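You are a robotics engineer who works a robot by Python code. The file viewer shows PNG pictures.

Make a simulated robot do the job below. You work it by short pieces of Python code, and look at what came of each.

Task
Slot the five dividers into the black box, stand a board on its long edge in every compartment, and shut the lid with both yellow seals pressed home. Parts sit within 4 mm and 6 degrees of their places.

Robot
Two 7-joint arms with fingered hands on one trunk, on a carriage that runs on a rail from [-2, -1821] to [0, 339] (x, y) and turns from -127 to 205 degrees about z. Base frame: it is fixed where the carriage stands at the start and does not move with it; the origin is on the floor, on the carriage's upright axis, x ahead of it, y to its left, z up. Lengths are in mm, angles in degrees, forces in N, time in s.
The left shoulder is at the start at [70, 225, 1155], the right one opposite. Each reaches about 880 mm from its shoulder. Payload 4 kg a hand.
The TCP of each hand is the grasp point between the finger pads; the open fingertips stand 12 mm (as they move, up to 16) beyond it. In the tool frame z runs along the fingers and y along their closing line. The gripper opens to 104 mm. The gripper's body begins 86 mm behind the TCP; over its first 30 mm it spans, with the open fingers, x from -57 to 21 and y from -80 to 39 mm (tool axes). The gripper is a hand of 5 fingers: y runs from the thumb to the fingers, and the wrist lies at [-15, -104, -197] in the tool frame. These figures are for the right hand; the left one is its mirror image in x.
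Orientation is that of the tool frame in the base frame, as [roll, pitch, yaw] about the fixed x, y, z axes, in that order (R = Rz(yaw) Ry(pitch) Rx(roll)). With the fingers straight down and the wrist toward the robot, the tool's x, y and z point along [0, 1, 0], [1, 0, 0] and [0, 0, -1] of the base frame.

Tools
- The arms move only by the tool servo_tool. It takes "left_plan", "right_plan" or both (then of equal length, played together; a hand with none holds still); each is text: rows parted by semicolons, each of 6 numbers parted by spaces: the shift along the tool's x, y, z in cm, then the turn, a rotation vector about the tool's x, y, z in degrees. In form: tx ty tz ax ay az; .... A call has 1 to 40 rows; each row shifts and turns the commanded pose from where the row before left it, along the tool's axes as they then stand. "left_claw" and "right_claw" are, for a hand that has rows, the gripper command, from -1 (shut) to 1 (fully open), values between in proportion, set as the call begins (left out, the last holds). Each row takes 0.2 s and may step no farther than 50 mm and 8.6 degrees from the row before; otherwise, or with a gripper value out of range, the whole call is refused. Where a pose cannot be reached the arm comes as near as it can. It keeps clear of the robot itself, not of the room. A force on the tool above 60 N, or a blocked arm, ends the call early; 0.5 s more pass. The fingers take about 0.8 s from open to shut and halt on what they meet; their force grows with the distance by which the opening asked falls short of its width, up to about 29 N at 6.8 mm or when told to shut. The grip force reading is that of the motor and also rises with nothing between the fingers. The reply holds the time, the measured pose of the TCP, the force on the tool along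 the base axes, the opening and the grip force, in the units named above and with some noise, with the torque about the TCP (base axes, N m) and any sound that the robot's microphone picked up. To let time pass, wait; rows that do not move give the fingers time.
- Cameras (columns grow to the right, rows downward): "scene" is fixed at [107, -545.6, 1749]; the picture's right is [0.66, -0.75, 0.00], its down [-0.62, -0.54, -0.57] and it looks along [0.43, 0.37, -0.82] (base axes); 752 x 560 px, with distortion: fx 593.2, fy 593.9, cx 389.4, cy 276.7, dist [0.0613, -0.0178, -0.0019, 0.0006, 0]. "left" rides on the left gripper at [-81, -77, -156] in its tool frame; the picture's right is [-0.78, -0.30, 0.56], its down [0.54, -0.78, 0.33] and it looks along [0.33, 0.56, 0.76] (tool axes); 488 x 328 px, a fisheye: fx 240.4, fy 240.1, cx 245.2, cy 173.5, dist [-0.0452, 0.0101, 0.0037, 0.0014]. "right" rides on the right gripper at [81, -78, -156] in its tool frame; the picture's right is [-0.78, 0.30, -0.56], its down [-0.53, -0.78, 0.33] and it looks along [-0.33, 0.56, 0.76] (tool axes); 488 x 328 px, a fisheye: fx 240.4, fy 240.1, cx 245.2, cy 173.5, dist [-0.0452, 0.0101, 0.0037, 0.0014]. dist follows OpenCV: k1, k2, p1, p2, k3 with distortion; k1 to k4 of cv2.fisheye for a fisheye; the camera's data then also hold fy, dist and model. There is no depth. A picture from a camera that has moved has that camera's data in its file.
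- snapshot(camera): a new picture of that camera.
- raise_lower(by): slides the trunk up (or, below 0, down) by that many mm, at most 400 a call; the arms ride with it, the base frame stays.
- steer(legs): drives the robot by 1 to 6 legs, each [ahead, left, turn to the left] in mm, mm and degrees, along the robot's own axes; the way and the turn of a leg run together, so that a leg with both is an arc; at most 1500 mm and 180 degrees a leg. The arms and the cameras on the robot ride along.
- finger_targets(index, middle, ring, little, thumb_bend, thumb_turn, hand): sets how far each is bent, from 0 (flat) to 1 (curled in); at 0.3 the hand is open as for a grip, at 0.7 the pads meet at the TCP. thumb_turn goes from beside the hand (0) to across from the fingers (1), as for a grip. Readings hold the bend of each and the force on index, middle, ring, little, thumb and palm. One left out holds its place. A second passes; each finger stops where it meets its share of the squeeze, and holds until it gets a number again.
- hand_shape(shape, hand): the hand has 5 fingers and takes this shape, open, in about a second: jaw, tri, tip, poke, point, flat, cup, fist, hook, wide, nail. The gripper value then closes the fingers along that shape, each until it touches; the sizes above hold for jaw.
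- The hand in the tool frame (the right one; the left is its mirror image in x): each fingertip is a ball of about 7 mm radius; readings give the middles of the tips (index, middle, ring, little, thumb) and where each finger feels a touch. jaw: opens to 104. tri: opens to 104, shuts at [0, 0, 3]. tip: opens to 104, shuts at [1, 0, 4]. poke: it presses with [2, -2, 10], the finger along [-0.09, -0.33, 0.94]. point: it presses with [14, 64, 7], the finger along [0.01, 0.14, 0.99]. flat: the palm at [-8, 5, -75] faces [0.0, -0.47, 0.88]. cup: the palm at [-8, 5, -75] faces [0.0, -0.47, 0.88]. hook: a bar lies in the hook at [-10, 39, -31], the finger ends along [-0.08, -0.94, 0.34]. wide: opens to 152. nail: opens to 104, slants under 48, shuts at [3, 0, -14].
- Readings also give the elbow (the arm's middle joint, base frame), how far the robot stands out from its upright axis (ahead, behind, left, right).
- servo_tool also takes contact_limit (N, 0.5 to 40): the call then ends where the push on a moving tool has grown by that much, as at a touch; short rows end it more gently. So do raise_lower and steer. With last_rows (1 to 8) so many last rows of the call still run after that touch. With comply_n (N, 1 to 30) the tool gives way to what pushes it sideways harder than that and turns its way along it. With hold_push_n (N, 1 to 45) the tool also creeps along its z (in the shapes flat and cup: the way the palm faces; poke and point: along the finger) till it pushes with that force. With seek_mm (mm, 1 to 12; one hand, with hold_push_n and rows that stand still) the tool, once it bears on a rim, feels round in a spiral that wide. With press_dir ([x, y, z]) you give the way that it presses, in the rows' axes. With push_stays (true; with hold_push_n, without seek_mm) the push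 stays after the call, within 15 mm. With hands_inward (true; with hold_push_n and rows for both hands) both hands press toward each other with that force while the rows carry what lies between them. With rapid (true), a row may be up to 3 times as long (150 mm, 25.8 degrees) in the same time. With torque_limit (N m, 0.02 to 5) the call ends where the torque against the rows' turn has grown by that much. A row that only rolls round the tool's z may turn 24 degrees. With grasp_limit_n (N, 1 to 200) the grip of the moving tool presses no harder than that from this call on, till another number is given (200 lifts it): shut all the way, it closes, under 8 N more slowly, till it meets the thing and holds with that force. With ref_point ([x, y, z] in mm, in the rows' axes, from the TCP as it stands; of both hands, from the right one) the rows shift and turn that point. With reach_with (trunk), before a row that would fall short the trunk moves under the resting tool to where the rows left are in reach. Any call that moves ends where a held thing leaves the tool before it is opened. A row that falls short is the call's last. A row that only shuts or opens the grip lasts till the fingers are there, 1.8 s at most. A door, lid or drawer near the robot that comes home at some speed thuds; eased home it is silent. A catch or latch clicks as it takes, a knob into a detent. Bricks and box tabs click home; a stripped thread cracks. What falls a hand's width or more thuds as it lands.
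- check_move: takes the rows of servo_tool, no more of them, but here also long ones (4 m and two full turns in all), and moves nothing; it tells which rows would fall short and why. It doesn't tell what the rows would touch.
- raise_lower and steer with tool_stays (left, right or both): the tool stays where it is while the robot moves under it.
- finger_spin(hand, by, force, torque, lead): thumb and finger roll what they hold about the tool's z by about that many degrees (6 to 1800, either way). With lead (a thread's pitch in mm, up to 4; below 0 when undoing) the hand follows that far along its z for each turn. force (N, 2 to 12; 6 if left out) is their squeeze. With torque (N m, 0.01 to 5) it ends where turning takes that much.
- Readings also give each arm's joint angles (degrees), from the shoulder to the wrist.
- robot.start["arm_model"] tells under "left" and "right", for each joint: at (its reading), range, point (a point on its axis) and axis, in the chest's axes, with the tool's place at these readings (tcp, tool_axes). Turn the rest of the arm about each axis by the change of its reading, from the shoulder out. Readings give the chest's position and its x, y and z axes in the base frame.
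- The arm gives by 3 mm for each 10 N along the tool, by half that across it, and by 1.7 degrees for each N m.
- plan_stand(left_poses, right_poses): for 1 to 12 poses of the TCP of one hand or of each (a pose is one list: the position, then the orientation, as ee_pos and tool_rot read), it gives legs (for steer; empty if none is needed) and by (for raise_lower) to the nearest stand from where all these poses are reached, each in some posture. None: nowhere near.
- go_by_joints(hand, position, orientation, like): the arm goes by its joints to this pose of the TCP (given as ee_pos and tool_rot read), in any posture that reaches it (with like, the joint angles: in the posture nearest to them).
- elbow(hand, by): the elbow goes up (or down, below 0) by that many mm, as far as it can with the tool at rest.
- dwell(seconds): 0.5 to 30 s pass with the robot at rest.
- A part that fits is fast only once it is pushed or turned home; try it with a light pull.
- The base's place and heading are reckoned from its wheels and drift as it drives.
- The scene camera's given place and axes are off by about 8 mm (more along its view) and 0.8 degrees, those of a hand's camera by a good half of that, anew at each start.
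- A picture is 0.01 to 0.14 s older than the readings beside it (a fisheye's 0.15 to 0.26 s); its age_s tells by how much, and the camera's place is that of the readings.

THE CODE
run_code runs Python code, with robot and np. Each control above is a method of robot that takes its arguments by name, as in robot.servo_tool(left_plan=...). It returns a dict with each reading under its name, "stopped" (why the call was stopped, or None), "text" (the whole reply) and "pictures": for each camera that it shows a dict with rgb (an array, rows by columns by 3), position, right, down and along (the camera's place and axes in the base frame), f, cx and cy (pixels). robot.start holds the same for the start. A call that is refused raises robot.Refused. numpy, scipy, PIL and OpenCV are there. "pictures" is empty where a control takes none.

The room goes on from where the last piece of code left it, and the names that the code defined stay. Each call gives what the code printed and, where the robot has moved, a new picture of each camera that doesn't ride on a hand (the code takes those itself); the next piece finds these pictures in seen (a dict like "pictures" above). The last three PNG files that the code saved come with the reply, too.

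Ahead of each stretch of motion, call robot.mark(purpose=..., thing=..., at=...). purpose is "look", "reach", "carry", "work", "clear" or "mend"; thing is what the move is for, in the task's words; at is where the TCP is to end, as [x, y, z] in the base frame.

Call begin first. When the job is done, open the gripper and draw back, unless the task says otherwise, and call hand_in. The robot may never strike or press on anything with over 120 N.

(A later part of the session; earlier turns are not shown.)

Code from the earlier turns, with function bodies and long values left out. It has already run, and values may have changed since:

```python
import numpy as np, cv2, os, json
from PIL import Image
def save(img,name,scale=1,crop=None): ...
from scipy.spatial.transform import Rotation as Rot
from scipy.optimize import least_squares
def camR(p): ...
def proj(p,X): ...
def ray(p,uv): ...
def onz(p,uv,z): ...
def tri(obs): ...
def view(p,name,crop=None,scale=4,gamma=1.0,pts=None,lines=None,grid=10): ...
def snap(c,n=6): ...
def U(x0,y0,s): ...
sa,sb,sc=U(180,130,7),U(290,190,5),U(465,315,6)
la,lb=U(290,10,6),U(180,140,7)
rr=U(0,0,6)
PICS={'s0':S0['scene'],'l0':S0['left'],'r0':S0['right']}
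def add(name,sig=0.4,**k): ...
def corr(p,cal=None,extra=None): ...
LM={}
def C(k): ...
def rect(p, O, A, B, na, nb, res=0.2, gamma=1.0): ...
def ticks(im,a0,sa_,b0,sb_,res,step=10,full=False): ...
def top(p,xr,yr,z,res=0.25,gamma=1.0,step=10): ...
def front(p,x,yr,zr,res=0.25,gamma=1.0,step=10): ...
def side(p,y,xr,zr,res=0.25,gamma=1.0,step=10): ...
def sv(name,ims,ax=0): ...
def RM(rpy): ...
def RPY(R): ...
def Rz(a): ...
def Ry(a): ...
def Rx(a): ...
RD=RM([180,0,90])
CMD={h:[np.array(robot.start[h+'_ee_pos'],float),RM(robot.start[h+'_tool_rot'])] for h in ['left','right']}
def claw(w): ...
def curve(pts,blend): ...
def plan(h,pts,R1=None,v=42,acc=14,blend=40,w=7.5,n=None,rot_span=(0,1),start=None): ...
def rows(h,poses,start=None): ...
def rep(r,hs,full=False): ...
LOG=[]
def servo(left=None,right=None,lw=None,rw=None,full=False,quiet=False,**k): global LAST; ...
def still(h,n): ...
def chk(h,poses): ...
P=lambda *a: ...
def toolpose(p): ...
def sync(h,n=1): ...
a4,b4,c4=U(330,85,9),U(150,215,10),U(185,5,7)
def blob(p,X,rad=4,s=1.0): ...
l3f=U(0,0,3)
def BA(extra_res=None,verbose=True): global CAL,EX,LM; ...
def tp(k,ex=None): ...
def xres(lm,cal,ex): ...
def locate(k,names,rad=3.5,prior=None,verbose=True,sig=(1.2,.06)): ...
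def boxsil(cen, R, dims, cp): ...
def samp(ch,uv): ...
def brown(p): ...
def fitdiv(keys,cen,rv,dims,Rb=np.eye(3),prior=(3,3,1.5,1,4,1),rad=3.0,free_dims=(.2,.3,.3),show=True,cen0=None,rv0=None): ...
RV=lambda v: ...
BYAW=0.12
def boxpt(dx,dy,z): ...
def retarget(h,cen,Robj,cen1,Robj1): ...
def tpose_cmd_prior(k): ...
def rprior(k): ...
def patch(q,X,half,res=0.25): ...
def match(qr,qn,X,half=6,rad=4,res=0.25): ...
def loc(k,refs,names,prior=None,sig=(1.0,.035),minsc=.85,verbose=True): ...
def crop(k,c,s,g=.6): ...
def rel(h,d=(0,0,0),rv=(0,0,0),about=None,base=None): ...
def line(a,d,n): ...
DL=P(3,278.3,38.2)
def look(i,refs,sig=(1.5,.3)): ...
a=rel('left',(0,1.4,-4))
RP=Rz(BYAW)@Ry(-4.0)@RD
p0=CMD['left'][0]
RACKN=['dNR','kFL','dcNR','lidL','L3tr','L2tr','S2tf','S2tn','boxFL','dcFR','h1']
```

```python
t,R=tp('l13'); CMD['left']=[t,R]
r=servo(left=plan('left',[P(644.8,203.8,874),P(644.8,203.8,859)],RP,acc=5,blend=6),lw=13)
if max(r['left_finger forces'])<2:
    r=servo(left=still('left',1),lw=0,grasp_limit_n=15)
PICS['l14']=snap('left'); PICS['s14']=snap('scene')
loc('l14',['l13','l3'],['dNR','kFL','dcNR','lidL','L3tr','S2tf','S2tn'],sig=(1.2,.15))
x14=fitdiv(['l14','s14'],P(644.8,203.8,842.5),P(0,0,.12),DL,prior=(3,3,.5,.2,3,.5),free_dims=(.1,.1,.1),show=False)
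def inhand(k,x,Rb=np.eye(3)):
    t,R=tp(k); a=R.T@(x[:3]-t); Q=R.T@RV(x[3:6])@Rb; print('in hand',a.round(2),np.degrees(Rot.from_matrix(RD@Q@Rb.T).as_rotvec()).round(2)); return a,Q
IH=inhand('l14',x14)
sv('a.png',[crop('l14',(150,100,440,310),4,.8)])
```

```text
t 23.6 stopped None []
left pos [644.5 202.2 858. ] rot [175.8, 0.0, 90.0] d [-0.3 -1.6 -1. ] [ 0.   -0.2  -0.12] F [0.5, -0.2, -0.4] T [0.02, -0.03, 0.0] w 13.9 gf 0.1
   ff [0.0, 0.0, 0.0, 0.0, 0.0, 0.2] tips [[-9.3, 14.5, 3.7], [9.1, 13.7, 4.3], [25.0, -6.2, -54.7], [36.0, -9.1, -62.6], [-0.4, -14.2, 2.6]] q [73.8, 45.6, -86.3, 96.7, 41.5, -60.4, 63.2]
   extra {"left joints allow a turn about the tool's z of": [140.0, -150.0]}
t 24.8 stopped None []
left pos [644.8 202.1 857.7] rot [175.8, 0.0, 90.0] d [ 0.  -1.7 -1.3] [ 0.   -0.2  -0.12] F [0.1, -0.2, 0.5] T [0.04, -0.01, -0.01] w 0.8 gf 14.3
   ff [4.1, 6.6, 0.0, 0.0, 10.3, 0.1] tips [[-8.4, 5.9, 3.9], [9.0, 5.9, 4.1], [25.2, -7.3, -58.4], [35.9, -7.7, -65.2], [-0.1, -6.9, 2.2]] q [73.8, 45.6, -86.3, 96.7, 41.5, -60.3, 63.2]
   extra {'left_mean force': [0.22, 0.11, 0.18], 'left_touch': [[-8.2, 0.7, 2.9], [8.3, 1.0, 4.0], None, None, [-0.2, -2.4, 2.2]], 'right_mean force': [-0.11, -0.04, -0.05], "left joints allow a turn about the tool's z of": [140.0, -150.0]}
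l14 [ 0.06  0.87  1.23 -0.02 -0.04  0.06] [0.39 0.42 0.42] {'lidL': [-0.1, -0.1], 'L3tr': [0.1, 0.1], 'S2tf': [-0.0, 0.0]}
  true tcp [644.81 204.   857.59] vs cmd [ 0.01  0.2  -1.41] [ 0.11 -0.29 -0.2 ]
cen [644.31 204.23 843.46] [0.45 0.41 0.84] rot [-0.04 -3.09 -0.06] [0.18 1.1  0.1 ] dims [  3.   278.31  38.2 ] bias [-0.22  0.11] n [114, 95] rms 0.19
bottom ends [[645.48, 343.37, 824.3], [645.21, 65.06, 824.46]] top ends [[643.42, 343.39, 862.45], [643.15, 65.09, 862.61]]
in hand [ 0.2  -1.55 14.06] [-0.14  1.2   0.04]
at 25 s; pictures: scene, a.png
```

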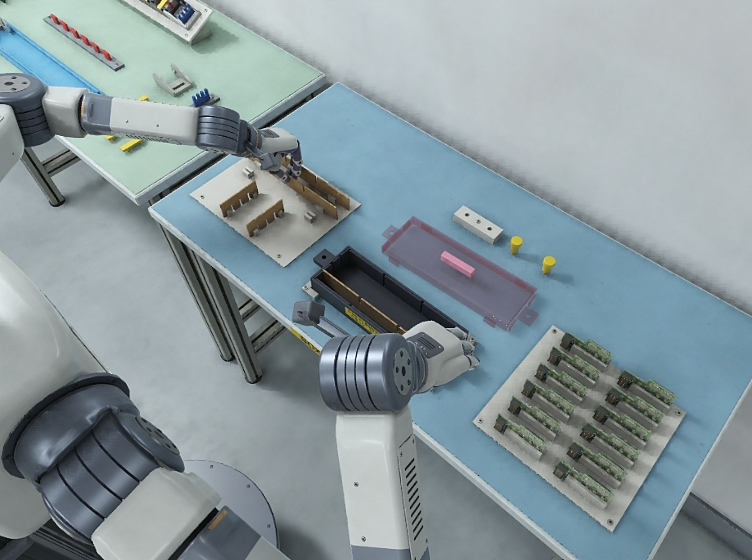

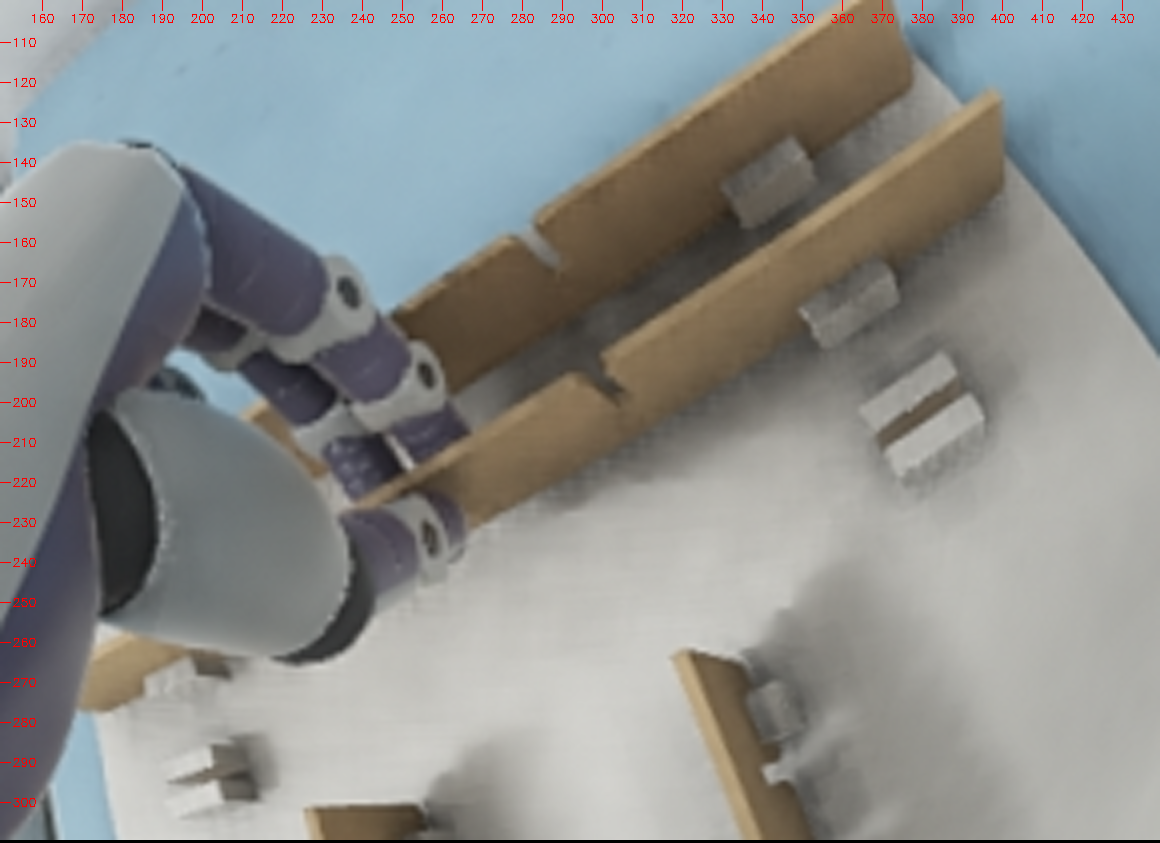

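```python
robot.mark(purpose='carry',thing='second long divider',at=[540,-162,864])
t,R=tp('l14'); CMD['left']=[t,R]
p1,R1=retarget('left',x14[:3],RV(x14[3:6]),boxpt(0,1.0,893),Rz(BYAW)@Rx(2.0))
ps=plan('left',[P(t[0],t[1],922),P(p1[0],p1[1],922),p1],R1,v=38,acc=9,blend=[22,12],rot_span=(.1,.9))
servo(left=ps)
ks=look(15,['l4','l8'])
t,R=tp('l15'); c0=t+R@IH[0]; rv0=np.degrees(Rot.from_matrix(R@IH[1]).as_rotvec()); print(c0,rv0)
x15=fitdiv(ks,c0,rv0,DL,prior=(3,3,.7,1.5,3,2),rad=4,free_dims=(.1,.1,.1)); inhand('l15',x15)
Image.open('fit.png').save('a.png')
```

```text
t 28.5 stopped None []
left pos [ 541.7 -163.2  908. ] rot [179.0, -1.8, 90.2] d [ 0.6 -1.5  0.9] [-0.34  0.2   0.12] F [0.5, -0.5, -0.1] T [0.0, 0.0, 0.01] w 0.8 gf 14.9
   ff [5.5, 6.9, 0.0, 0.0, 12.5, 0.1] tips [[-8.4, 5.9, 3.9], [8.0, 5.3, 3.8], [25.1, -5.2, -65.9], [36.7, -5.0, -70.5], [-0.1, -6.9, 2.2]] q [80.7, -6.8, -88.5, 81.0, 42.5, -90.9, 86.5]
   extra {'left_touch': [[-8.9, 0.2, 3.5], [8.2, 0.7, 2.3], None, None, [-1.0, -1.7, 2.6]], "left joints allow a turn about the tool's z of": [140.0, -40.0]}
l15 [-0.1   1.67 -0.48 -0.27 -0.11 -0.03] [0.31 0.5  0.3 ] {'kNR': [0.2, -0.9], 'kNL': [0.1, 0.0], 'bFL': [-0.1, -0.0], 'h1': [0.1, -0.4], 'h2': [0.1, -0.0], 'boxFR': [-0.5, 0.1], 'earRc': [-0.3, 0.1], 'earRc2': [0.2, 0.9], 'boxNL': [-0.1, 0.4], 'bcFL': [-0.1, 0.0], 'gFR': [-0.1, -0.3], 'dcNR': [0.1, -0.1], 'kFR': [0.0, 0.2]}
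  true tcp [ 541.78 -160.86  905.86] vs cmd [ 0.67  0.86 -1.21] [-0.56  0.1   0.04]
[ 540.49639063 -160.27781999  891.78644799] [1.44192402 0.1052971  0.15589219]
cen [ 537.87 -160.15  897.88] [0.27 0.44 0.51] rot [2.55 5.29 2.27] [0.25 1.02 0.16] dims [  2.98 278.3   38.18] bias [-0.79  0.06 -0.19] n [194, 240, 79] rms 0.25
bottom ends [[530.87, -20.44, 885.33], [541.31, -298.24, 872.45]] top ends [[534.42, -22.07, 923.31], [544.86, -299.87, 910.43]]
in hand [ 0.5  -4.07  7.92] [0.99 6.41 2.07]
at 29 s; pictures: scene
```

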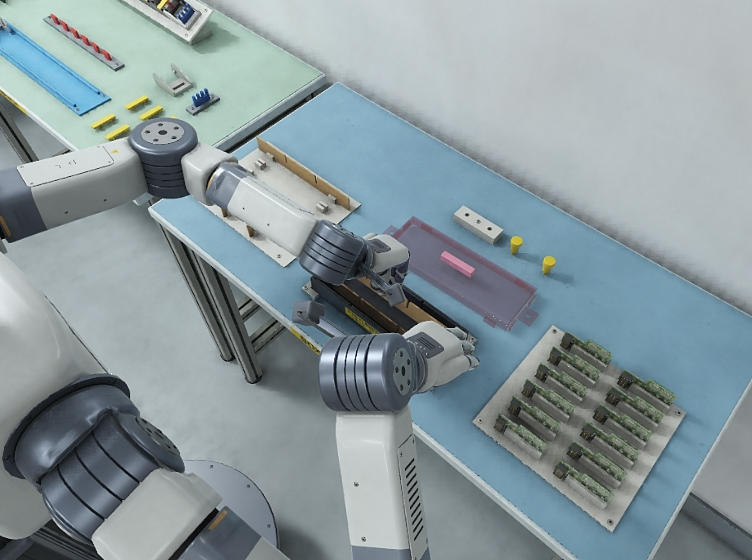

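View /workdir/runs/start0/fit.png

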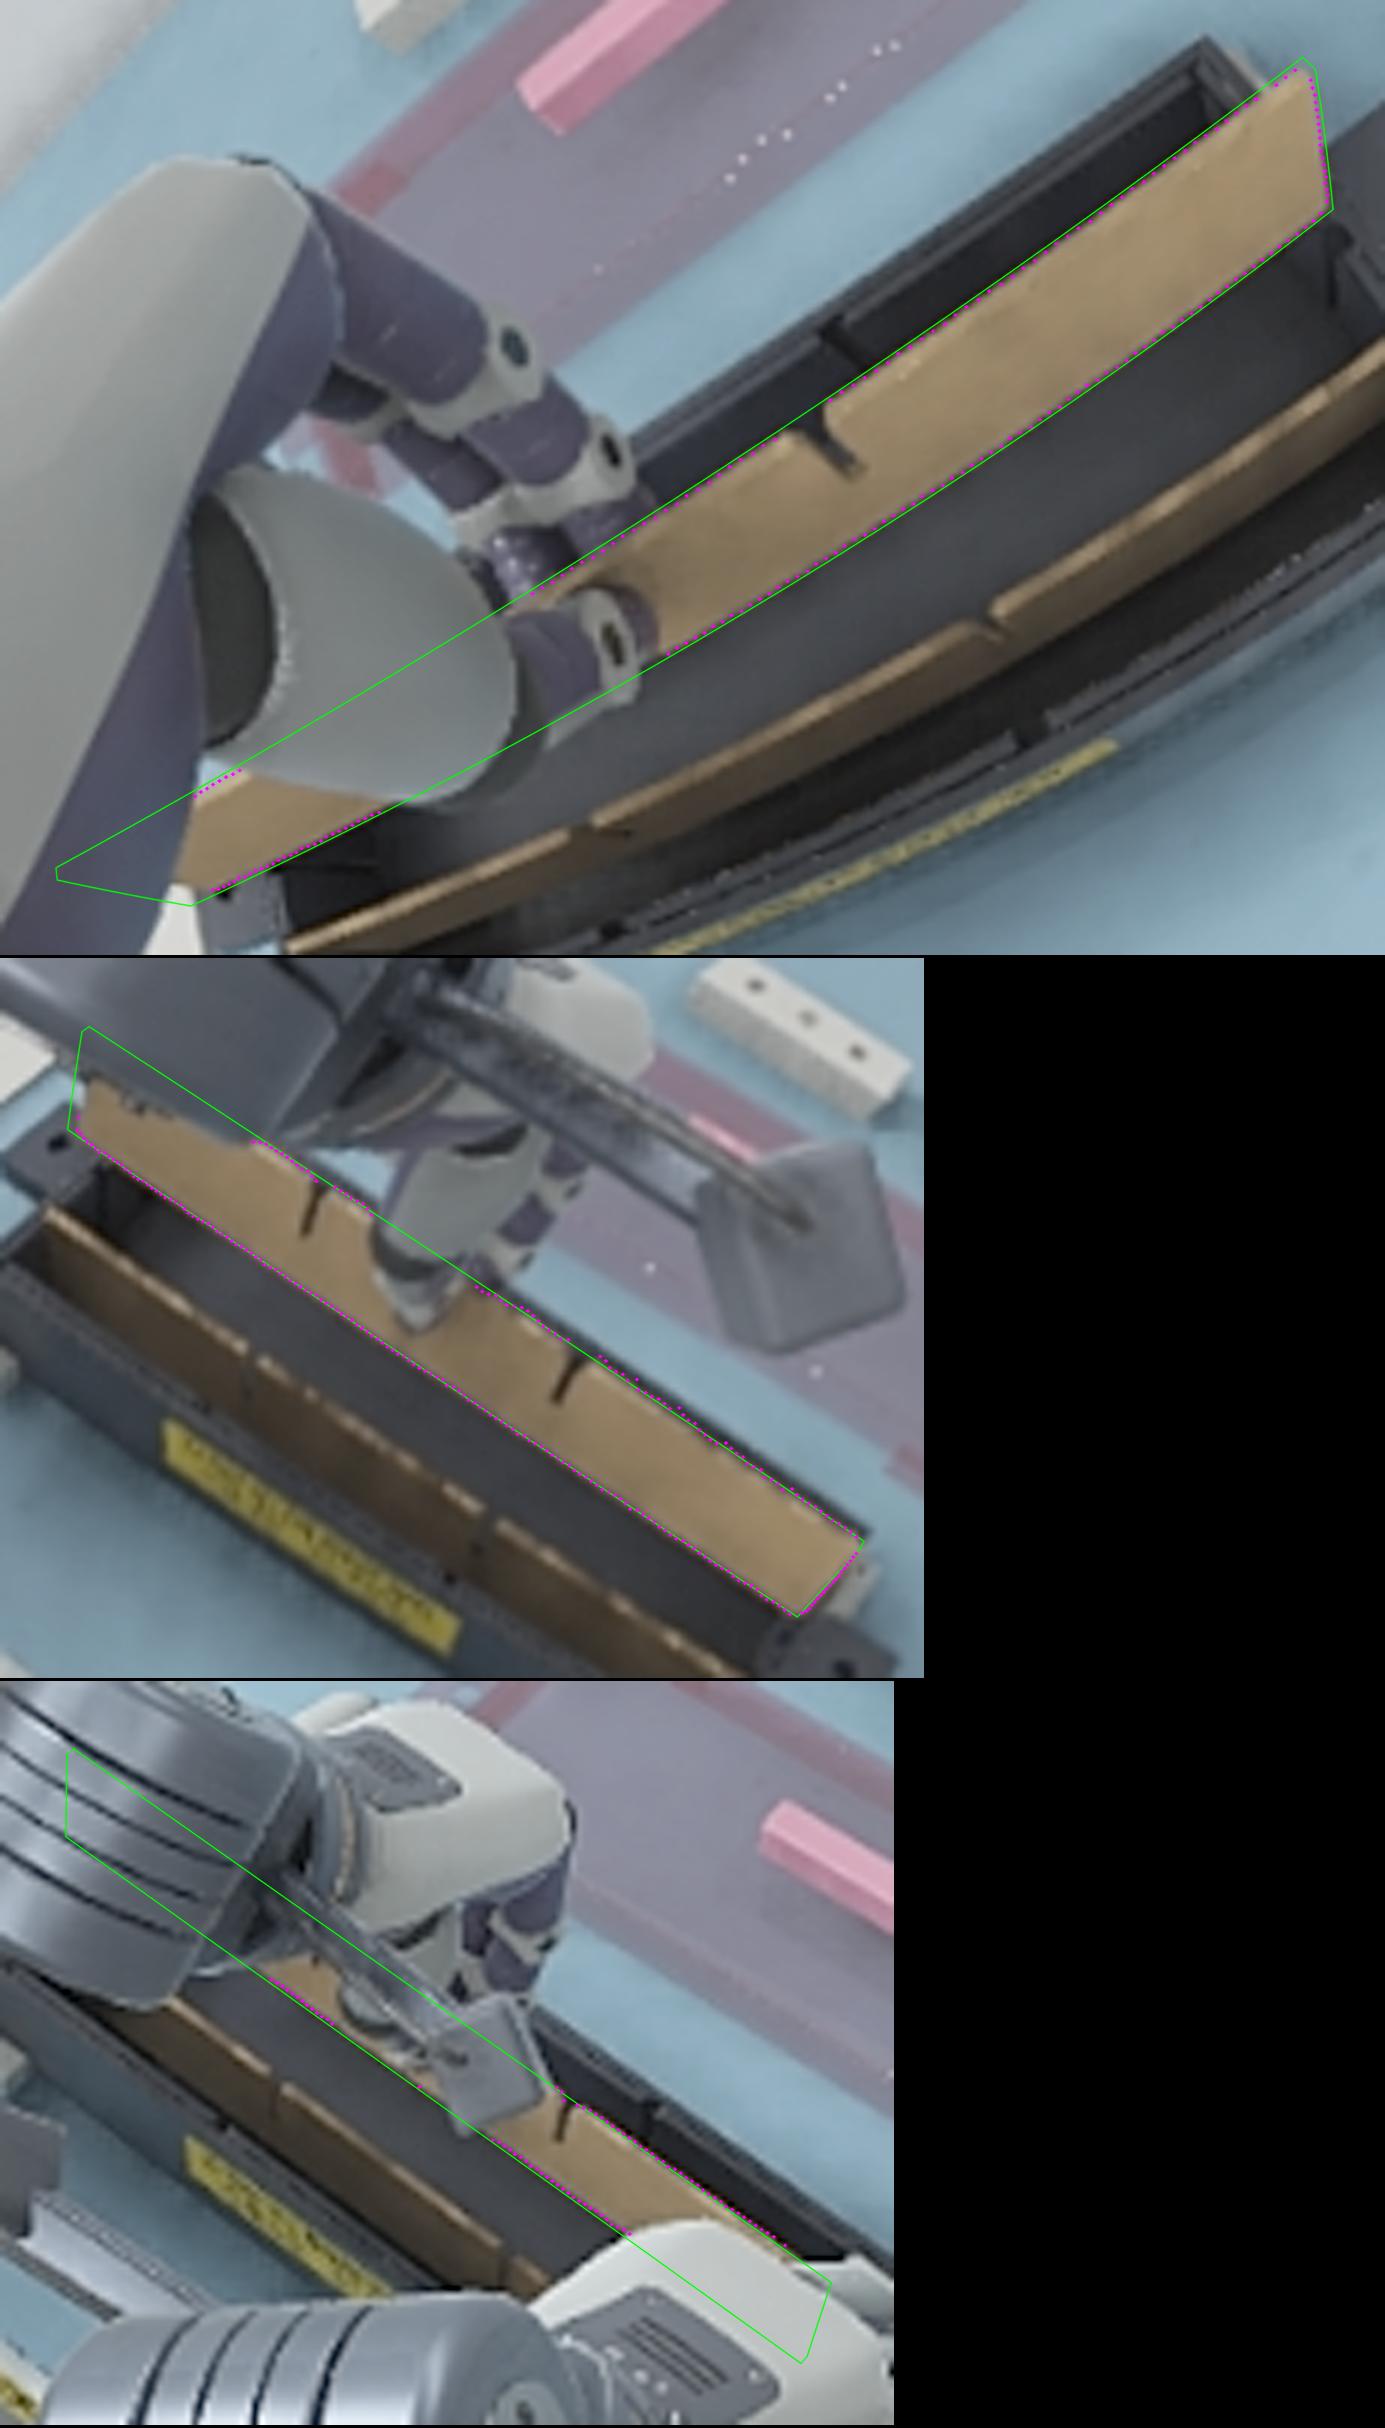

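```python
def addlm(n,**k):
    X,e=tri([(C(p),np.array(uv)) for p,uv in k.items()]); LM[n]=X; print(n,X.round(1),e)
addlm('hdR',l4=c4(567,513),l0=la(553,371),r0=rr(1176,458),s0=sb(926,396))
addlm('hdL',l4=c4(305,729),l0=la(412,485),r0=rr(1022,359),s0=sb(774,303))
addlm('lidFR',l4=c4(897,191),l0=la(662,206),r0=rr(1426,574),s0=sb(1236,493))
addlm('blkFR',l4=c4(367,383),l0=la(307,269),r0=rr(1242,313),s0=sb(1067,199))
addlm('blkFL',l4=c4(87,617),l0=la(117,401),r0=rr(1068,194),s0=sb(867,77))
def onx(p,uv,x):
    d=ray(p,uv); t=(x-p['position'][0])/d[:,0]; return p['position']+d*t[:,None]
LM['labL']=onx(C('l4'),b4(925,612),489)[0]; LM['labR']=onx(C('l4'),l3f(1026,693),489)[0]; print(LM['labL'],LM['labR'])
LM['kNRe']=onz(C('l4'),a4(627,1012),828.5)[0]; LM['kNLe']=onz(C('l4'),b4(660,866),828.5)[0]
BOXN=['kNR','kNL','bNL','bFL','h1','h2','boxFR','earRc','earRc2','boxNL','bcNL','bcFL','seal1','seal2','gFR','dcNR','earR','earL','boxFL','kFL','dNR','hdR','hdL','lidFR','blkFR','blkFL','labL','labR','kNRc','kNRe','kNLe']
def fitdiv(keys,cen,rv,dims,Rb=np.eye(3),prior=(3,3,1.5,1,4,1),rad=3.0,free_dims=(.1,.1,.1),show=True,cen0=None,rv0=None,zmin=None,nuis=.25):
    nk=len(keys); x=np.r_[cen,rv,dims,np.zeros(4*nk)].astype(float); xp=x.copy()
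    if cen0 is not None: xp[:3]=cen0
    if rv0 is not None: xp[3:6]=rv0
    cams=[C(k) for k in keys]
    def W(x,N): return x[:3]+(N*x[6:9]/2)@(Rot.from_rotvec(np.radians(x[3:6])).as_matrix()@Rb).T
    ctr=[proj(q,cen)[0] for q in cams]
    def pj(i,x,N):
        uv=proj(cams[i],W(x,N)); z=x[9+4*i:13+4*i]; d=uv-ctr[i]
        return uv+z[1:3]+z[3]*np.c_[-d[:,1],d[:,0]]/150
    for it in range(5):
        M=[]; R=Rot.from_rotvec(np.radians(x[3:6])).as_matrix()@Rb; rd=rad if it<3 else 1.8
        for i,(k,q) in enumerate(zip(keys,cams)):
            ch=brown(PICS[k]); H,Wd=ch.shape; Ns=[];us=[];ns=[];ws=[]
            for a,A,B in boxsil(x[:3],R,x[6:9],q['position']):
                if a==0: continue
                n=int(x[6+a]/(2.5 if a==1 else 1.5)); t=np.linspace(2.5/x[6+a],1-2.5/x[6+a],n)[:,None]; N=A+(B-A)*t
                uv=pj(i,x,N); tg=pj(i,x,N+(B-A)*1e-3)-uv; tg/=np.linalg.norm(tg,axis=1)[:,None]; nr=np.c_[-tg[:,1],tg[:,0]]
                Ni=N.copy(); Ni[:,3-a]*=0.8; Ni[:,0]=0; sg=np.sign(((uv-pj(i,x,Ni))*nr).sum(1)); nr*=sg[:,None]
                s=np.arange(-rd-2.5,rd+2.51,.1); pr=samp(ch,uv[:,None]+nr[:,None]*s[None,:,None])
                g=pr[:,:-10]-pr[:,10:]; sc_=s[5:-5]; g[:,np.abs(sc_)>rd]=-1e9; j=g.argmax(1); ii=np.arange(n)
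                ins=pr[ii,np.clip(j+5-20,0,len(s)-1)]; outs=pr[ii,np.clip(j+5+20,0,len(s)-1)]
                ok=(ins>22)&(outs<14)&(ins-outs>28)&(np.abs(sc_[j])<rd-.15)&(uv[:,0]>3)&(uv[:,0]<Wd-4)&(uv[:,1]>3)&(uv[:,1]<H-4)
                if zmin is not None: ok&=W(x,N)[:,2]>zmin
                Ns.append(N[ok]); us.append((uv+nr*sc_[j][:,None])[ok]); ns.append(nr[ok]); ws.append(np.full(ok.sum(),1/1.2 if a==1 else 1/.6))
            M.append([np.concatenate(z) for z in (Ns,us,ns,ws)])
        def f(x):
            r=[(((pj(i,x,N)-u)*n).sum(1)+x[9+4*i])*w for i,(N,u,n,w) in enumerate(M) if len(N)]
            r=np.concatenate(r); r=np.sign(r)*np.sqrt(np.log1p((r/.8)**2))*.8
            return np.r_[r,(x[:6]-xp[:6])/prior,(x[6:9]-xp[6:9])/free_dims,x[9:]/np.tile([.2,nuis,nuis,nuis],nk)]
        s_=least_squares(f,x); x=s_.x
    sd=np.sqrt(np.diag(np.linalg.inv(s_.jac.T@s_.jac)))
    print('cen',x[:3].round(2),sd[:3].round(2),'rot',x[3:6].round(2),sd[3:6].round(2),'nuis',x[9:].round(1),'n',[len(m[0]) for m in M])
    print('bottom ends',W(x,np.array([[0,1,-1],[0,-1,-1.]])).round(2).tolist(),'top ends',W(x,np.array([[0,1,1],[0,-1,1.]])).round(2).tolist())
    if show:
        ims=[]
        for k,q,(N,u,n,w) in list(zip(keys,cams,M))[:2]:
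            cs=proj(q,W(x,np.array([[a,b,c] for a in(-1,1) for b in(-1,1) for c in(-1,1)],float)))
            x0,y0=np.maximum(np.floor(cs.min(0)).astype(int)-10,0); x1,y1=np.ceil(cs.max(0)).astype(int)+10; sc=min(7,int(1300/(x1-x0)),int(780/(y1-y0)))
            im=cv2.resize(PICS[k]['rgb'][y0:y1,x0:x1],None,fx=sc,fy=sc,interpolation=cv2.INTER_CUBIC); im=((im/255.)**.7*255).astype(np.uint8)
            T=lambda a:np.round(((a-[x0,y0]+.5)*sc-.5)*16).astype(np.int32)
            for a,A,B in boxsil(x[:3],R,x[6:9],q['position']):
                cv2.polylines(im,[T(proj(q,W(x,np.linspace(A,B,30))))],False,(0,255,0),1,cv2.LINE_AA,4)
            for a in u: cv2.circle(im,tuple(int(v) for v in T(a)),16,(255,0,255),-1,cv2.LINE_AA,4)
            ims.append(im)
        sv('fit.png',ims)
    return x
loc('l15',['l4','l8'],BOXN,sig=(1.5,.3),minsc=.9); loc('r15',['r0'],BOXN,minsc=.9)
t,R=tp('l15'); c0=t+R@IH[0]
x15=fitdiv(ks,c0,P(2,3,2),DL,prior=(3,3,3,2,4,2),rad=4); inhand('l15',x15)
```

```text
hdR [ 705.4 -235.   861.4] [array([ 0.5, -0.4]), array([0.1, 0.5]), array([ 0.2, -0.3]), array([-0.1, -0.3])]
hdL [ 702.4 -165.6  860.6] [array([ 0.1, -0. ]), array([-0.2, -0.5]), array([-0.2,  0.2]), array([-0.2,  0.1])]
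lidFR [ 756.  -341.5  843.8] [array([0.2, 0.3]), array([0.1, 0.2]), array([ 0.3, -0.3]), array([-0.,  0.])]
blkFR [ 836.9 -211.1  837.5] [array([-0.2, -0.1]), array([0.2, 0.4]), array([ 0.2, -0.1]), array([0.1, 0. ])]
blkFL [ 836.7 -110.8  837.6] [array([ 0.3, -0.6]), array([-0. , -0.1]), array([-0.5,  0.2]), array([-0.1, -0.2])]
[ 489.         -106.06901648  853.66219478] [ 489.         -216.42980424  832.39488125]
l15 [ 0.46  0.58 -0.48 -0.17 -0.08  0.04] [0.3  0.43 0.3 ] {'kNR': [0.0, -0.1], 'kNL': [-0.0, 0.2], 'bFL': [-0.0, 0.0], 'h1': [0.0, -0.2], 'h2': [0.0, 0.1], 'boxFR': [-0.6, 0.6], 'earRc': [-0.4, 0.7], 'earRc2': [0.0, 1.6], 'boxNL': [-0.1, 0.6], 'bcFL': [-0.0, 0.1], 'gFR': [-0.4, 0.4], 'dcNR': [0.1, -0.1], 'hdR': [-0.1, -0.0], 'hdL': [0.1, -0.3], 'lidFR': [-0.0, -0.2], 'blkFR': [0.1, -0.0], 'blkFL': [0.2, -0.2], 'kNRe': [0.2, -0.3], 'kNLe': [0.1, 0.0]}
  true tcp [ 542.14 -161.58  905.96] vs cmd [ 1.03  0.15 -1.11] [-0.46  0.14  0.11]
r15 [-1.32  2.55 -0.   -0.19 -0.   -0.  ] [0.29 0.65 0.38] {'kNL': [0.2, 0.2], 'bNL': [0.3, 0.1], 'bFL': [0.2, -0.1], 'h1': [0.0, -0.0], 'h2': [0.1, -0.0], 'boxFR': [-0.4, -0.0], 'earRc': [-0.2, -0.4], 'earRc2': [-0.2, -0.1], 'boxNL': [-0.3, -0.1], 'bcNL': [-0.1, 0.7], 'bcFL': [-0.0, 0.1], 'dcNR': [0.1, 0.0], 'earR': [0.1, -0.2], 'earL': [-0.4, -0.2], 'dNR': [0.0, 0.1], 'hdL': [-0.6, 0.3], 'lidFR': [0.0, 0.2], 'blkFR': [0.0, 0.0], 'blkFL': [0.0, 0.1], 'labL': [-0.2, -0.1], 'labR': [-0.0, -0.1], 'kNRe': [0.4, 0.1], 'kNLe': [0.3, 0.2]}
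  true tcp [ 382.16 -351.86 1059.4 ] vs cmd [-0.44  1.44  1.7 ] [-0.12 -0.02 -0.12]
cen [ 540.9  -160.67  892.71] [0.41 0.5  0.73] rot [1.68 4.18 1.75] [0.37 0.57 0.23] nuis [-0.1  0.1  0.2 -0.   0.2  0.1 -0.2  0.1  0.   0.1 -0.2 -0.1] n [176, 217, 65]
bottom ends [[535.41, -21.11, 877.9], [543.59, -299.16, 869.42]] top ends [[538.21, -22.19, 915.99], [546.4, -300.23, 907.51]]
in hand [ 0.52 -1.48 13.25] [0.02 5.26 1.49]
at 29 s; pictures: fit.png
```

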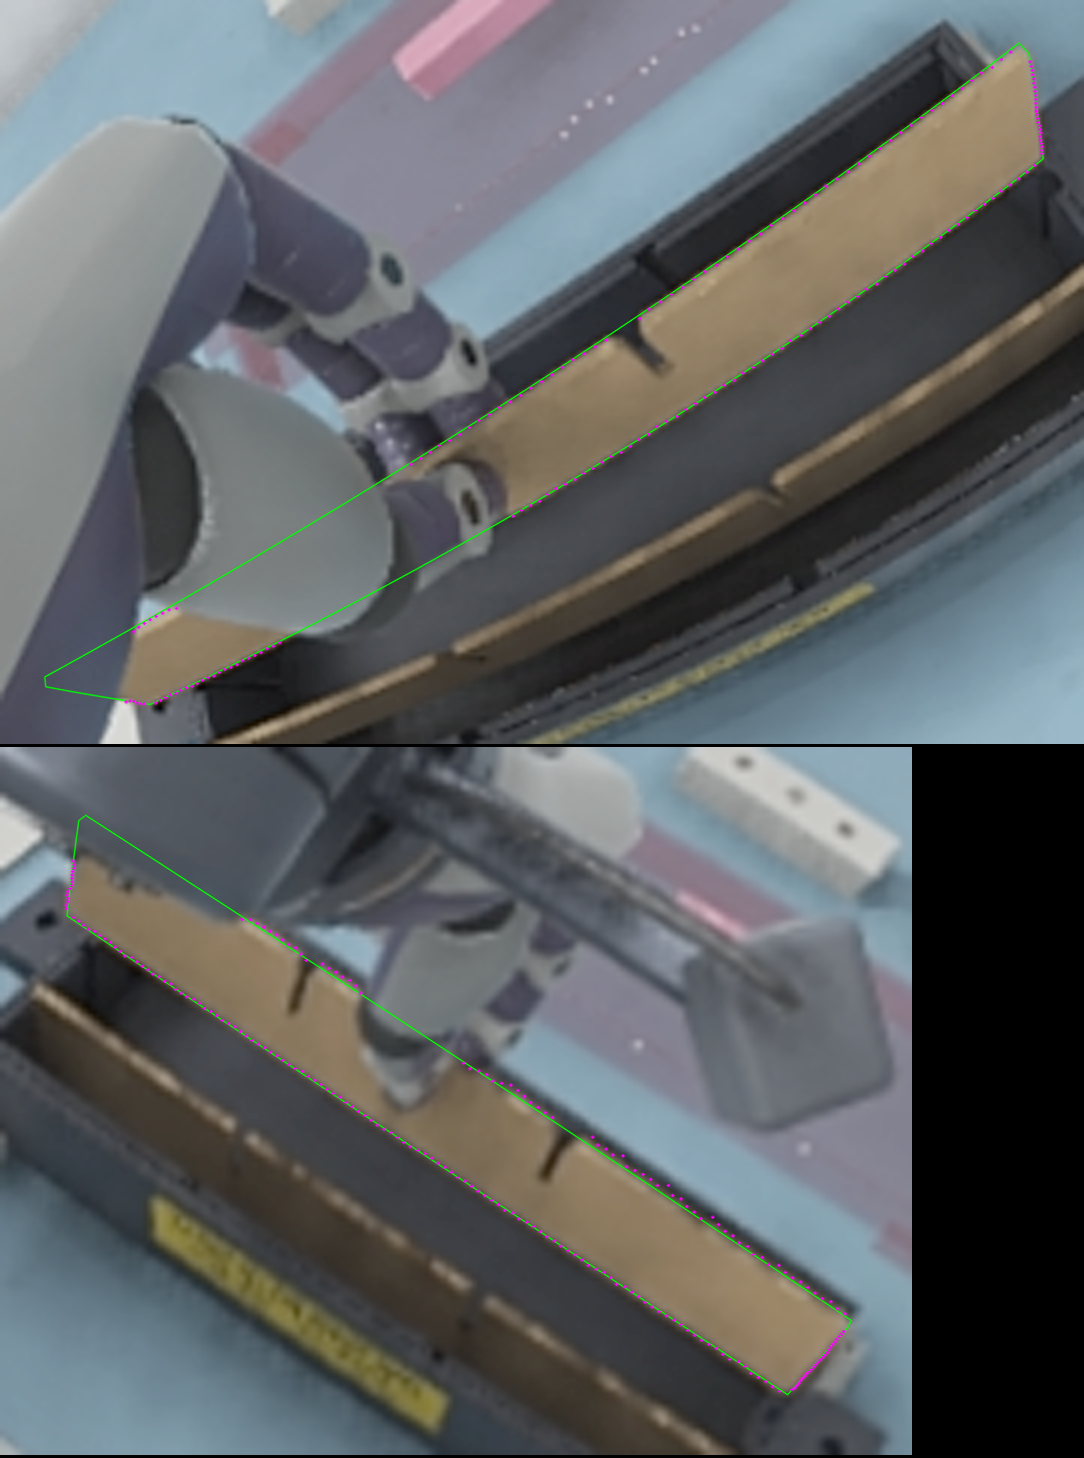

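```python
BOXF={'boxFR','earRc','earRc2','boxNL','gFR','gFL','earR','earL','boxFL','labL','labR','boxNR'}
BOFF={}
BC0=P(539.85,-162.0,0); BYAW0=0.12
def bmove(X,b): return BC0+Rz(b[2])@(X-BC0)+P(b[0],b[1],0)
BNOW=np.zeros(3)
def loc(k,refs,names,prior=None,sig=(1.2,.2),minsc=.9,verbose=True,bsig=(.6,.6,.15)):
    p=PICS[k]
    if prior is None:
        prior=np.zeros(6); prior[:3]=.5*(p['ee']-toolpose(p)[0])
    prior=np.r_[prior,BNOW]; e=prior.copy(); sg=np.r_[np.repeat(sig,3),bsig]
    def X_(n,b): return bmove(LM[n],b) if n in BOXF else LM[n]
    for it in range(2):
        q=corr(p,None,e[:6]); ob=[]
        for n in names:
            ms=[match(C(r),q,X_(n,BOFF.get(r,np.zeros(3))),rad=5 if it==0 else 3) for r in refs]; ms=[m for m in ms if m is not None and m[1]>minsc]
            if ms: ob.append((n,)+max(ms,key=lambda m:m[1]))
        if not ob: break
        def f(x):
            r=((proj(corr(p,None,x[:6]),[X_(o[0],x[6:]) for o in ob])-np.array([o[1] for o in ob]))/.2).ravel()
            return np.r_[np.sign(r)*np.sqrt(np.log1p((r/1.5)**2))*1.5,(x-prior)/sg]
        s=least_squares(f,e); e=s.x
    EX[k]=e[:6]; BOFF[k]=e[6:]
    t,R=tp(k)
    if verbose and ob:
        sd=np.sqrt(np.diag(np.linalg.inv(s.jac.T@s.jac)))
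        rs=proj(C(k),[X_(o[0],e[6:]) for o in ob])-np.array([o[1] for o in ob])
        print(k,e[:6].round(2),sd[:3].round(2),'box',e[6:].round(2),sd[6:].round(2),'n',len(ob),{o[0]:r_.round(1).tolist() for o,r_ in zip(ob,rs) if np.abs(r_).max()>.35})
        print('  true tcp',t.round(2),'vs cmd',(t-CMD[p['cam']][0]).round(2),np.degrees(Rot.from_matrix(R@CMD[p['cam']][1].T).as_rotvec()).round(2))
    return t,R
def boxpt(dx,dy,z): return BC0+P(BNOW[0],BNOW[1],z)+Rz(BYAW0+BNOW[2])@P(dx,dy,0)
loc('l15',['l4'],BOXN); loc('r15',['r0'],BOXN)
x15=fitdiv(ks,x15[:3],x15[3:6],DL,prior=(3,3,3,2,4,2),rad=3,show=False); IH=inhand('l15',x15)
sv('b.png',[top(C(k),(480,600),yr,861,0.17,0.5) for k,yr in [('l15',(-60,0)),('l15',(-330,-270)),('s13',(-60,0)),('s0',(-60,0))]],1)
```

```text
l15 [ 0.45  0.1  -0.64 -0.11 -0.1   0.06] [0.24 0.32 0.23] box [ 0.47 -0.75 -0.03] [0.18 0.16 0.06] n 19 {'boxFR': [-0.4, 0.0], 'earRc2': [0.3, 1.1]}
  true tcp [ 542.17 -161.86  905.94] vs cmd [ 1.07 -0.14 -1.14] [-0.39  0.11  0.13]
r15 [-1.23  0.53 -0.38 -0.04 -0.02  0.09] [0.44 0.71 0.45] box [ 0.04 -1.03 -0.05] [0.22 0.22 0.07] n 23 {'bcNL': [-0.3, 0.7], 'hdL': [-0.7, 0.2]}
  true tcp [ 382.42 -353.34 1058.84] vs cmd [-0.18 -0.04  1.14] [ 0.03 -0.03 -0.03]
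cen [ 541.06 -161.25  892.47] [0.41 0.5  0.73] rot [1.91 4.31 1.88] [0.37 0.57 0.23] nuis [-0.1  0.1  0.2  0.   0.2  0.2 -0.2  0.   0.   0.1 -0.2 -0.1] n [177, 217, 65]
bottom ends [[535.24, -21.64, 878.25], [543.99, -299.63, 868.62]] top ends [[538.13, -22.86, 916.32], [546.88, -300.86, 906.7]]
in hand [ 0.21 -1.37 13.45] [0.19 5.42 1.6 ]
at 29 s; pictures: b.png
```

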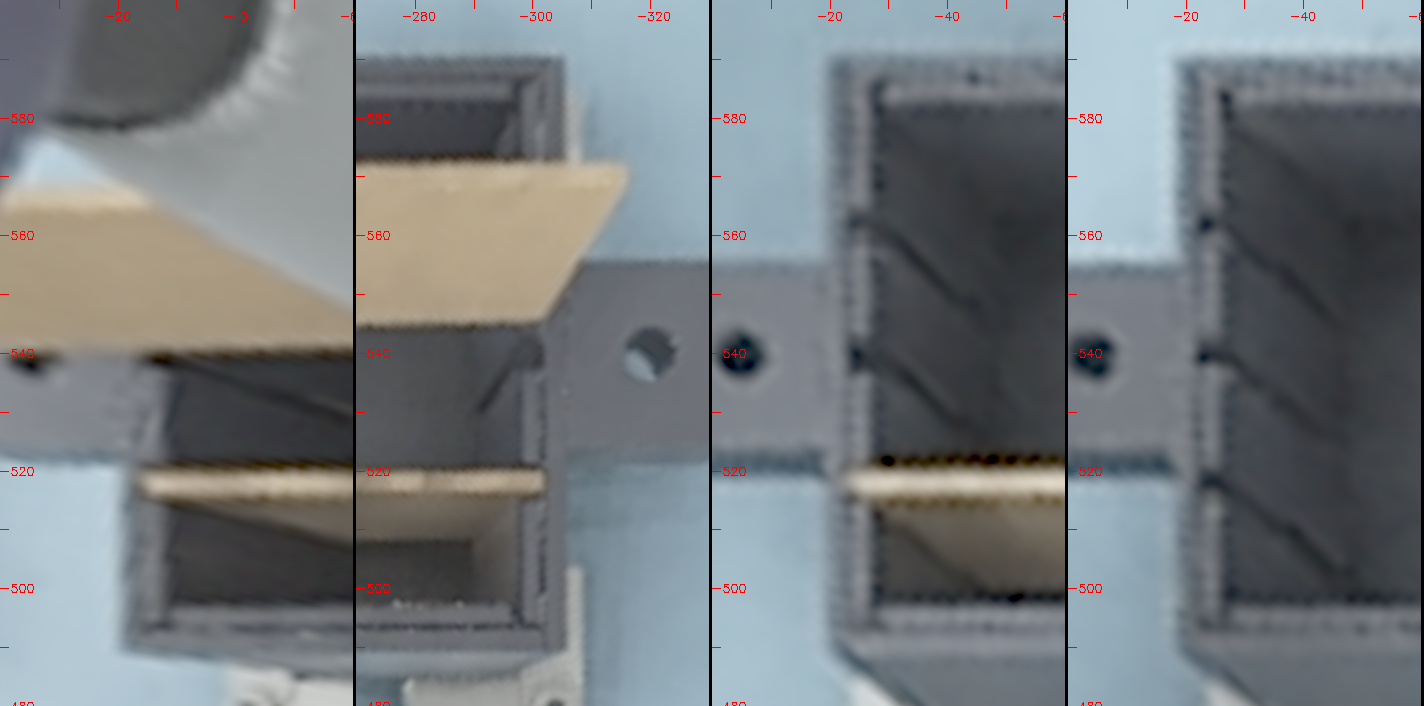

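```python
BNOW=P(0.2,-0.95,-0.03); BOFF['l15']=BNOW.copy()
def look(i,refs,h='left'):
    PICS['l%d'%i]=snap('left'); PICS['s%d'%i]=snap('scene'); PICS['r%d'%i]=snap('right')
    loc('l%d'%i,refs,BOXN,bsig=(.3,.3,.08)); loc('r%d'%i,['r0'],BOXN,verbose=False)
    return ['l%d'%i,'r%d'%i,'s%d'%i]
def measure(i,refs,dims=DL,Rb=np.eye(3),zmin=None,show=True):
    global IH,XF
    ks=look(i,refs); t,R=tp(ks[0]); c0=t+R@IH[0]; rv0=np.degrees(Rot.from_matrix(R@IH[1]@Rb.T).as_rotvec()); print('expected',c0.round(2),rv0.round(2))
    XF=fitdiv(ks,c0,rv0,dims,Rb=Rb,prior=(2,2,.6,.7,2,1.5),rad=3.5,zmin=zmin,show=show); IH=inhand(ks[0],XF,Rb); CMD['left']=[t,R]
    return ks
t,R=tp('l15'); CMD['left']=[t,R]
p1,R1=retarget('left',x15[:3],RV(x15[3:6]),boxpt(0,1.0,887),Rz(0.1)@Rx(2.0))
servo(left=plan('left',[p1],R1,n=3))
ks=measure(16,['l15','l4'])
print('groove',boxpt(0,139.6,861).round(2),boxpt(0,-139.6,861).round(2))
```

```text
t 29.4 stopped None []
left pos [ 539.2 -163.7  902.4] rot [174.9, -2.3, 88.5] d [-0.9 -1.1  1.9] [0.42 0.25 0.01] F [0.2, -0.8, 0.7] T [0.01, -0.01, 0.02] w 0.0 gf 14.8
   ff [5.9, 6.8, 0.0, 0.0, 12.6, 0.0] tips [[-8.8, 6.6, 4.5], [10.0, 4.6, 4.0], [25.1, -5.2, -65.9], [36.7, -5.0, -70.5], [-0.1, -6.9, 2.2]] q [80.5, -6.3, -90.8, 84.0, 38.5, -90.3, 88.2]
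   extra {'left_touch': [[-9.1, 0.6, 3.2], [10.4, 1.2, 4.0], None, None, [0.7, -2.4, 2.5]], "left joints allow a turn about the tool's z of": [140.0, -40.0]}
l16 [ 3.   -1.06  0.42 -0.24  0.42  0.58] [0.22 0.3  0.25] box [ 0.17 -1.16 -0.02] [0.16 0.13 0.05] n 20 {'hdR': [-0.4, 0.3], 'labL': [-1.1, 0.7], 'labR': [-0.0, -0.4]}
  true tcp [ 541.21 -163.08  902.35] vs cmd [ 1.07 -0.48  1.85] [0.08 0.63 0.56]
expected [ 540.97 -162.41  888.85] [2.08 0.64 0.65]
cen [ 540.43 -161.69  888.85] [0.33 0.42 0.48] rot [2.39 0.55 0.35] [0.33 0.55 0.2 ] nuis [-0.1 -0.1  0.1 -0.   0.2  0.2 -0.1 -0.  -0.1 -0.2  0.2  0.1] n [173, 167, 51]
bottom ends [[539.43, -21.86, 875.58], [541.05, -299.92, 863.96]] top ends [[539.8, -23.46, 913.75], [541.42, -301.51, 902.13]]
in hand [ 0.92 -1.92 13.43] [0.49 5.32 1.28]
groove [539.83 -23.35 861.  ] [ 540.27 -302.55  861.  ]
at 29 s; pictures: scene, fit.png
```

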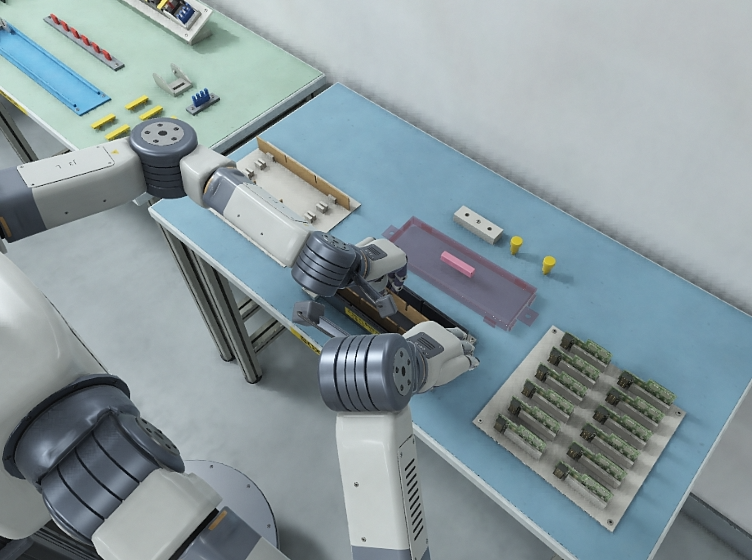

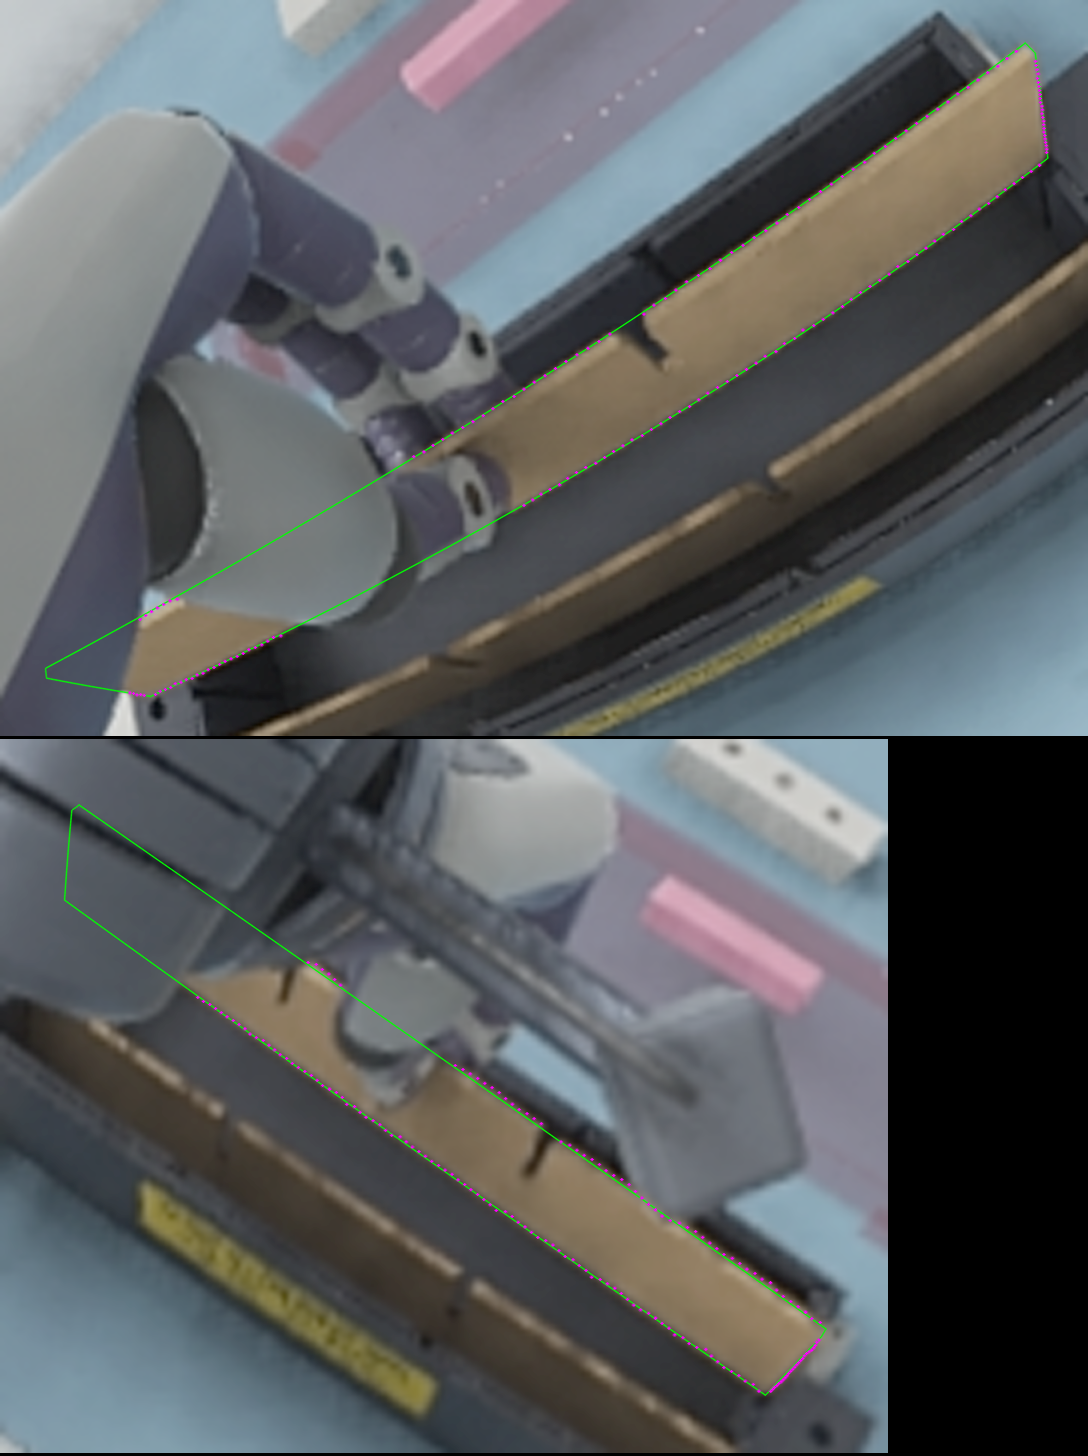

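```python
for i in range(6):
    PICS['tmp']=snap('left',1); loc('tmp',['l16'],BOXN,verbose=False); print(PICS['tmp']['age_s'],EX['tmp'].round(2),PICS['tmp']['position'])
for r in LOG: print(r['time'],r['left_joint angles'],r['left_elbow'])
```

```text
0.186 [ 2.77 -1.17  0.21 -0.22  0.37  0.58] [ 447.7 -246.9 1047.8]
0.186 [ 2.78 -1.17  0.23 -0.22  0.37  0.58] [ 447.7 -246.9 1047.8]
0.186 [ 2.78 -1.17  0.23 -0.22  0.37  0.58] [ 447.7 -246.9 1047.8]
0.186 [ 2.78 -1.18  0.22 -0.22  0.37  0.58] [ 447.7 -246.9 1047.8]
0.186 [ 2.76 -1.17  0.21 -0.22  0.36  0.58] [ 447.7 -246.9 1047.8]
0.186 [ 2.79 -1.15  0.23 -0.22  0.37  0.58] [ 447.7 -246.9 1047.8]
3.4 [81.0, 48.9, -87.6, 104.7, 50.7, -67.9, 63.2] [307.2, 469.4, 1114.7]
5.0 [76.4, 48.1, -88.5, 102.2, 45.4, -63.7, 64.5] [304.4, 464.3, 1100.0]
6.8 [76.1, 48.0, -88.7, 101.7, 46.0, -63.6, 64.2] [306.5, 461.0, 1095.7]
10.4 [81.7, -5.7, -90.0, 86.4, 44.7, -91.5, 91.6] [405.1, 170.2, 1105.4]
11.3 [80.4, -4.5, -92.5, 89.8, 39.0, -90.5, 95.9] [402.4, 177.1, 1097.2]
12.6 [80.2, -4.3, -92.5, 89.7, 38.9, -90.5, 95.6] [402.9, 178.6, 1095.8]
13.9 [81.0, -6.4, -91.9, 87.8, 39.8, -94.2, 96.5] [401.4, 170.3, 1103.2]
15.0 [80.6, -7.8, -93.0, 85.8, 39.7, -94.7, 95.6] [400.4, 160.6, 1098.7]
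16.5 [79.4, -7.7, -93.4, 85.5, 38.6, -93.6, 96.4] [397.8, 161.5, 1090.4]
17.7 [75.8, -7.4, -92.5, 84.9, 34.9, -93.6, 95.1] [393.4, 159.6, 1068.7]
19.1 [75.8, -7.4, -92.6, 84.8, 34.9, -93.5, 95.1] [393.6, 160.8, 1070.1]
22.3 [76.6, 46.1, -85.9, 98.1, 44.3, -63.3, 62.4] [311.1, 457.3, 1096.4]
23.6 [73.8, 45.6, -86.3, 96.7, 41.5, -60.4, 63.2] [311.6, 455.8, 1087.2]
24.8 [73.8, 45.6, -86.3, 96.7, 41.5, -60.3, 63.2] [313.5, 454.1, 1089.1]
28.5 [80.7, -6.8, -88.5, 81.0, 42.5, -90.9, 86.5] [403.2, 162.3, 1101.7]
29.4 [80.5, -6.3, -90.8, 84.0, 38.5, -90.3, 88.2] [398.8, 167.8, 1097.6]
at 29 s; pictures: none, as the robot has not moved
```

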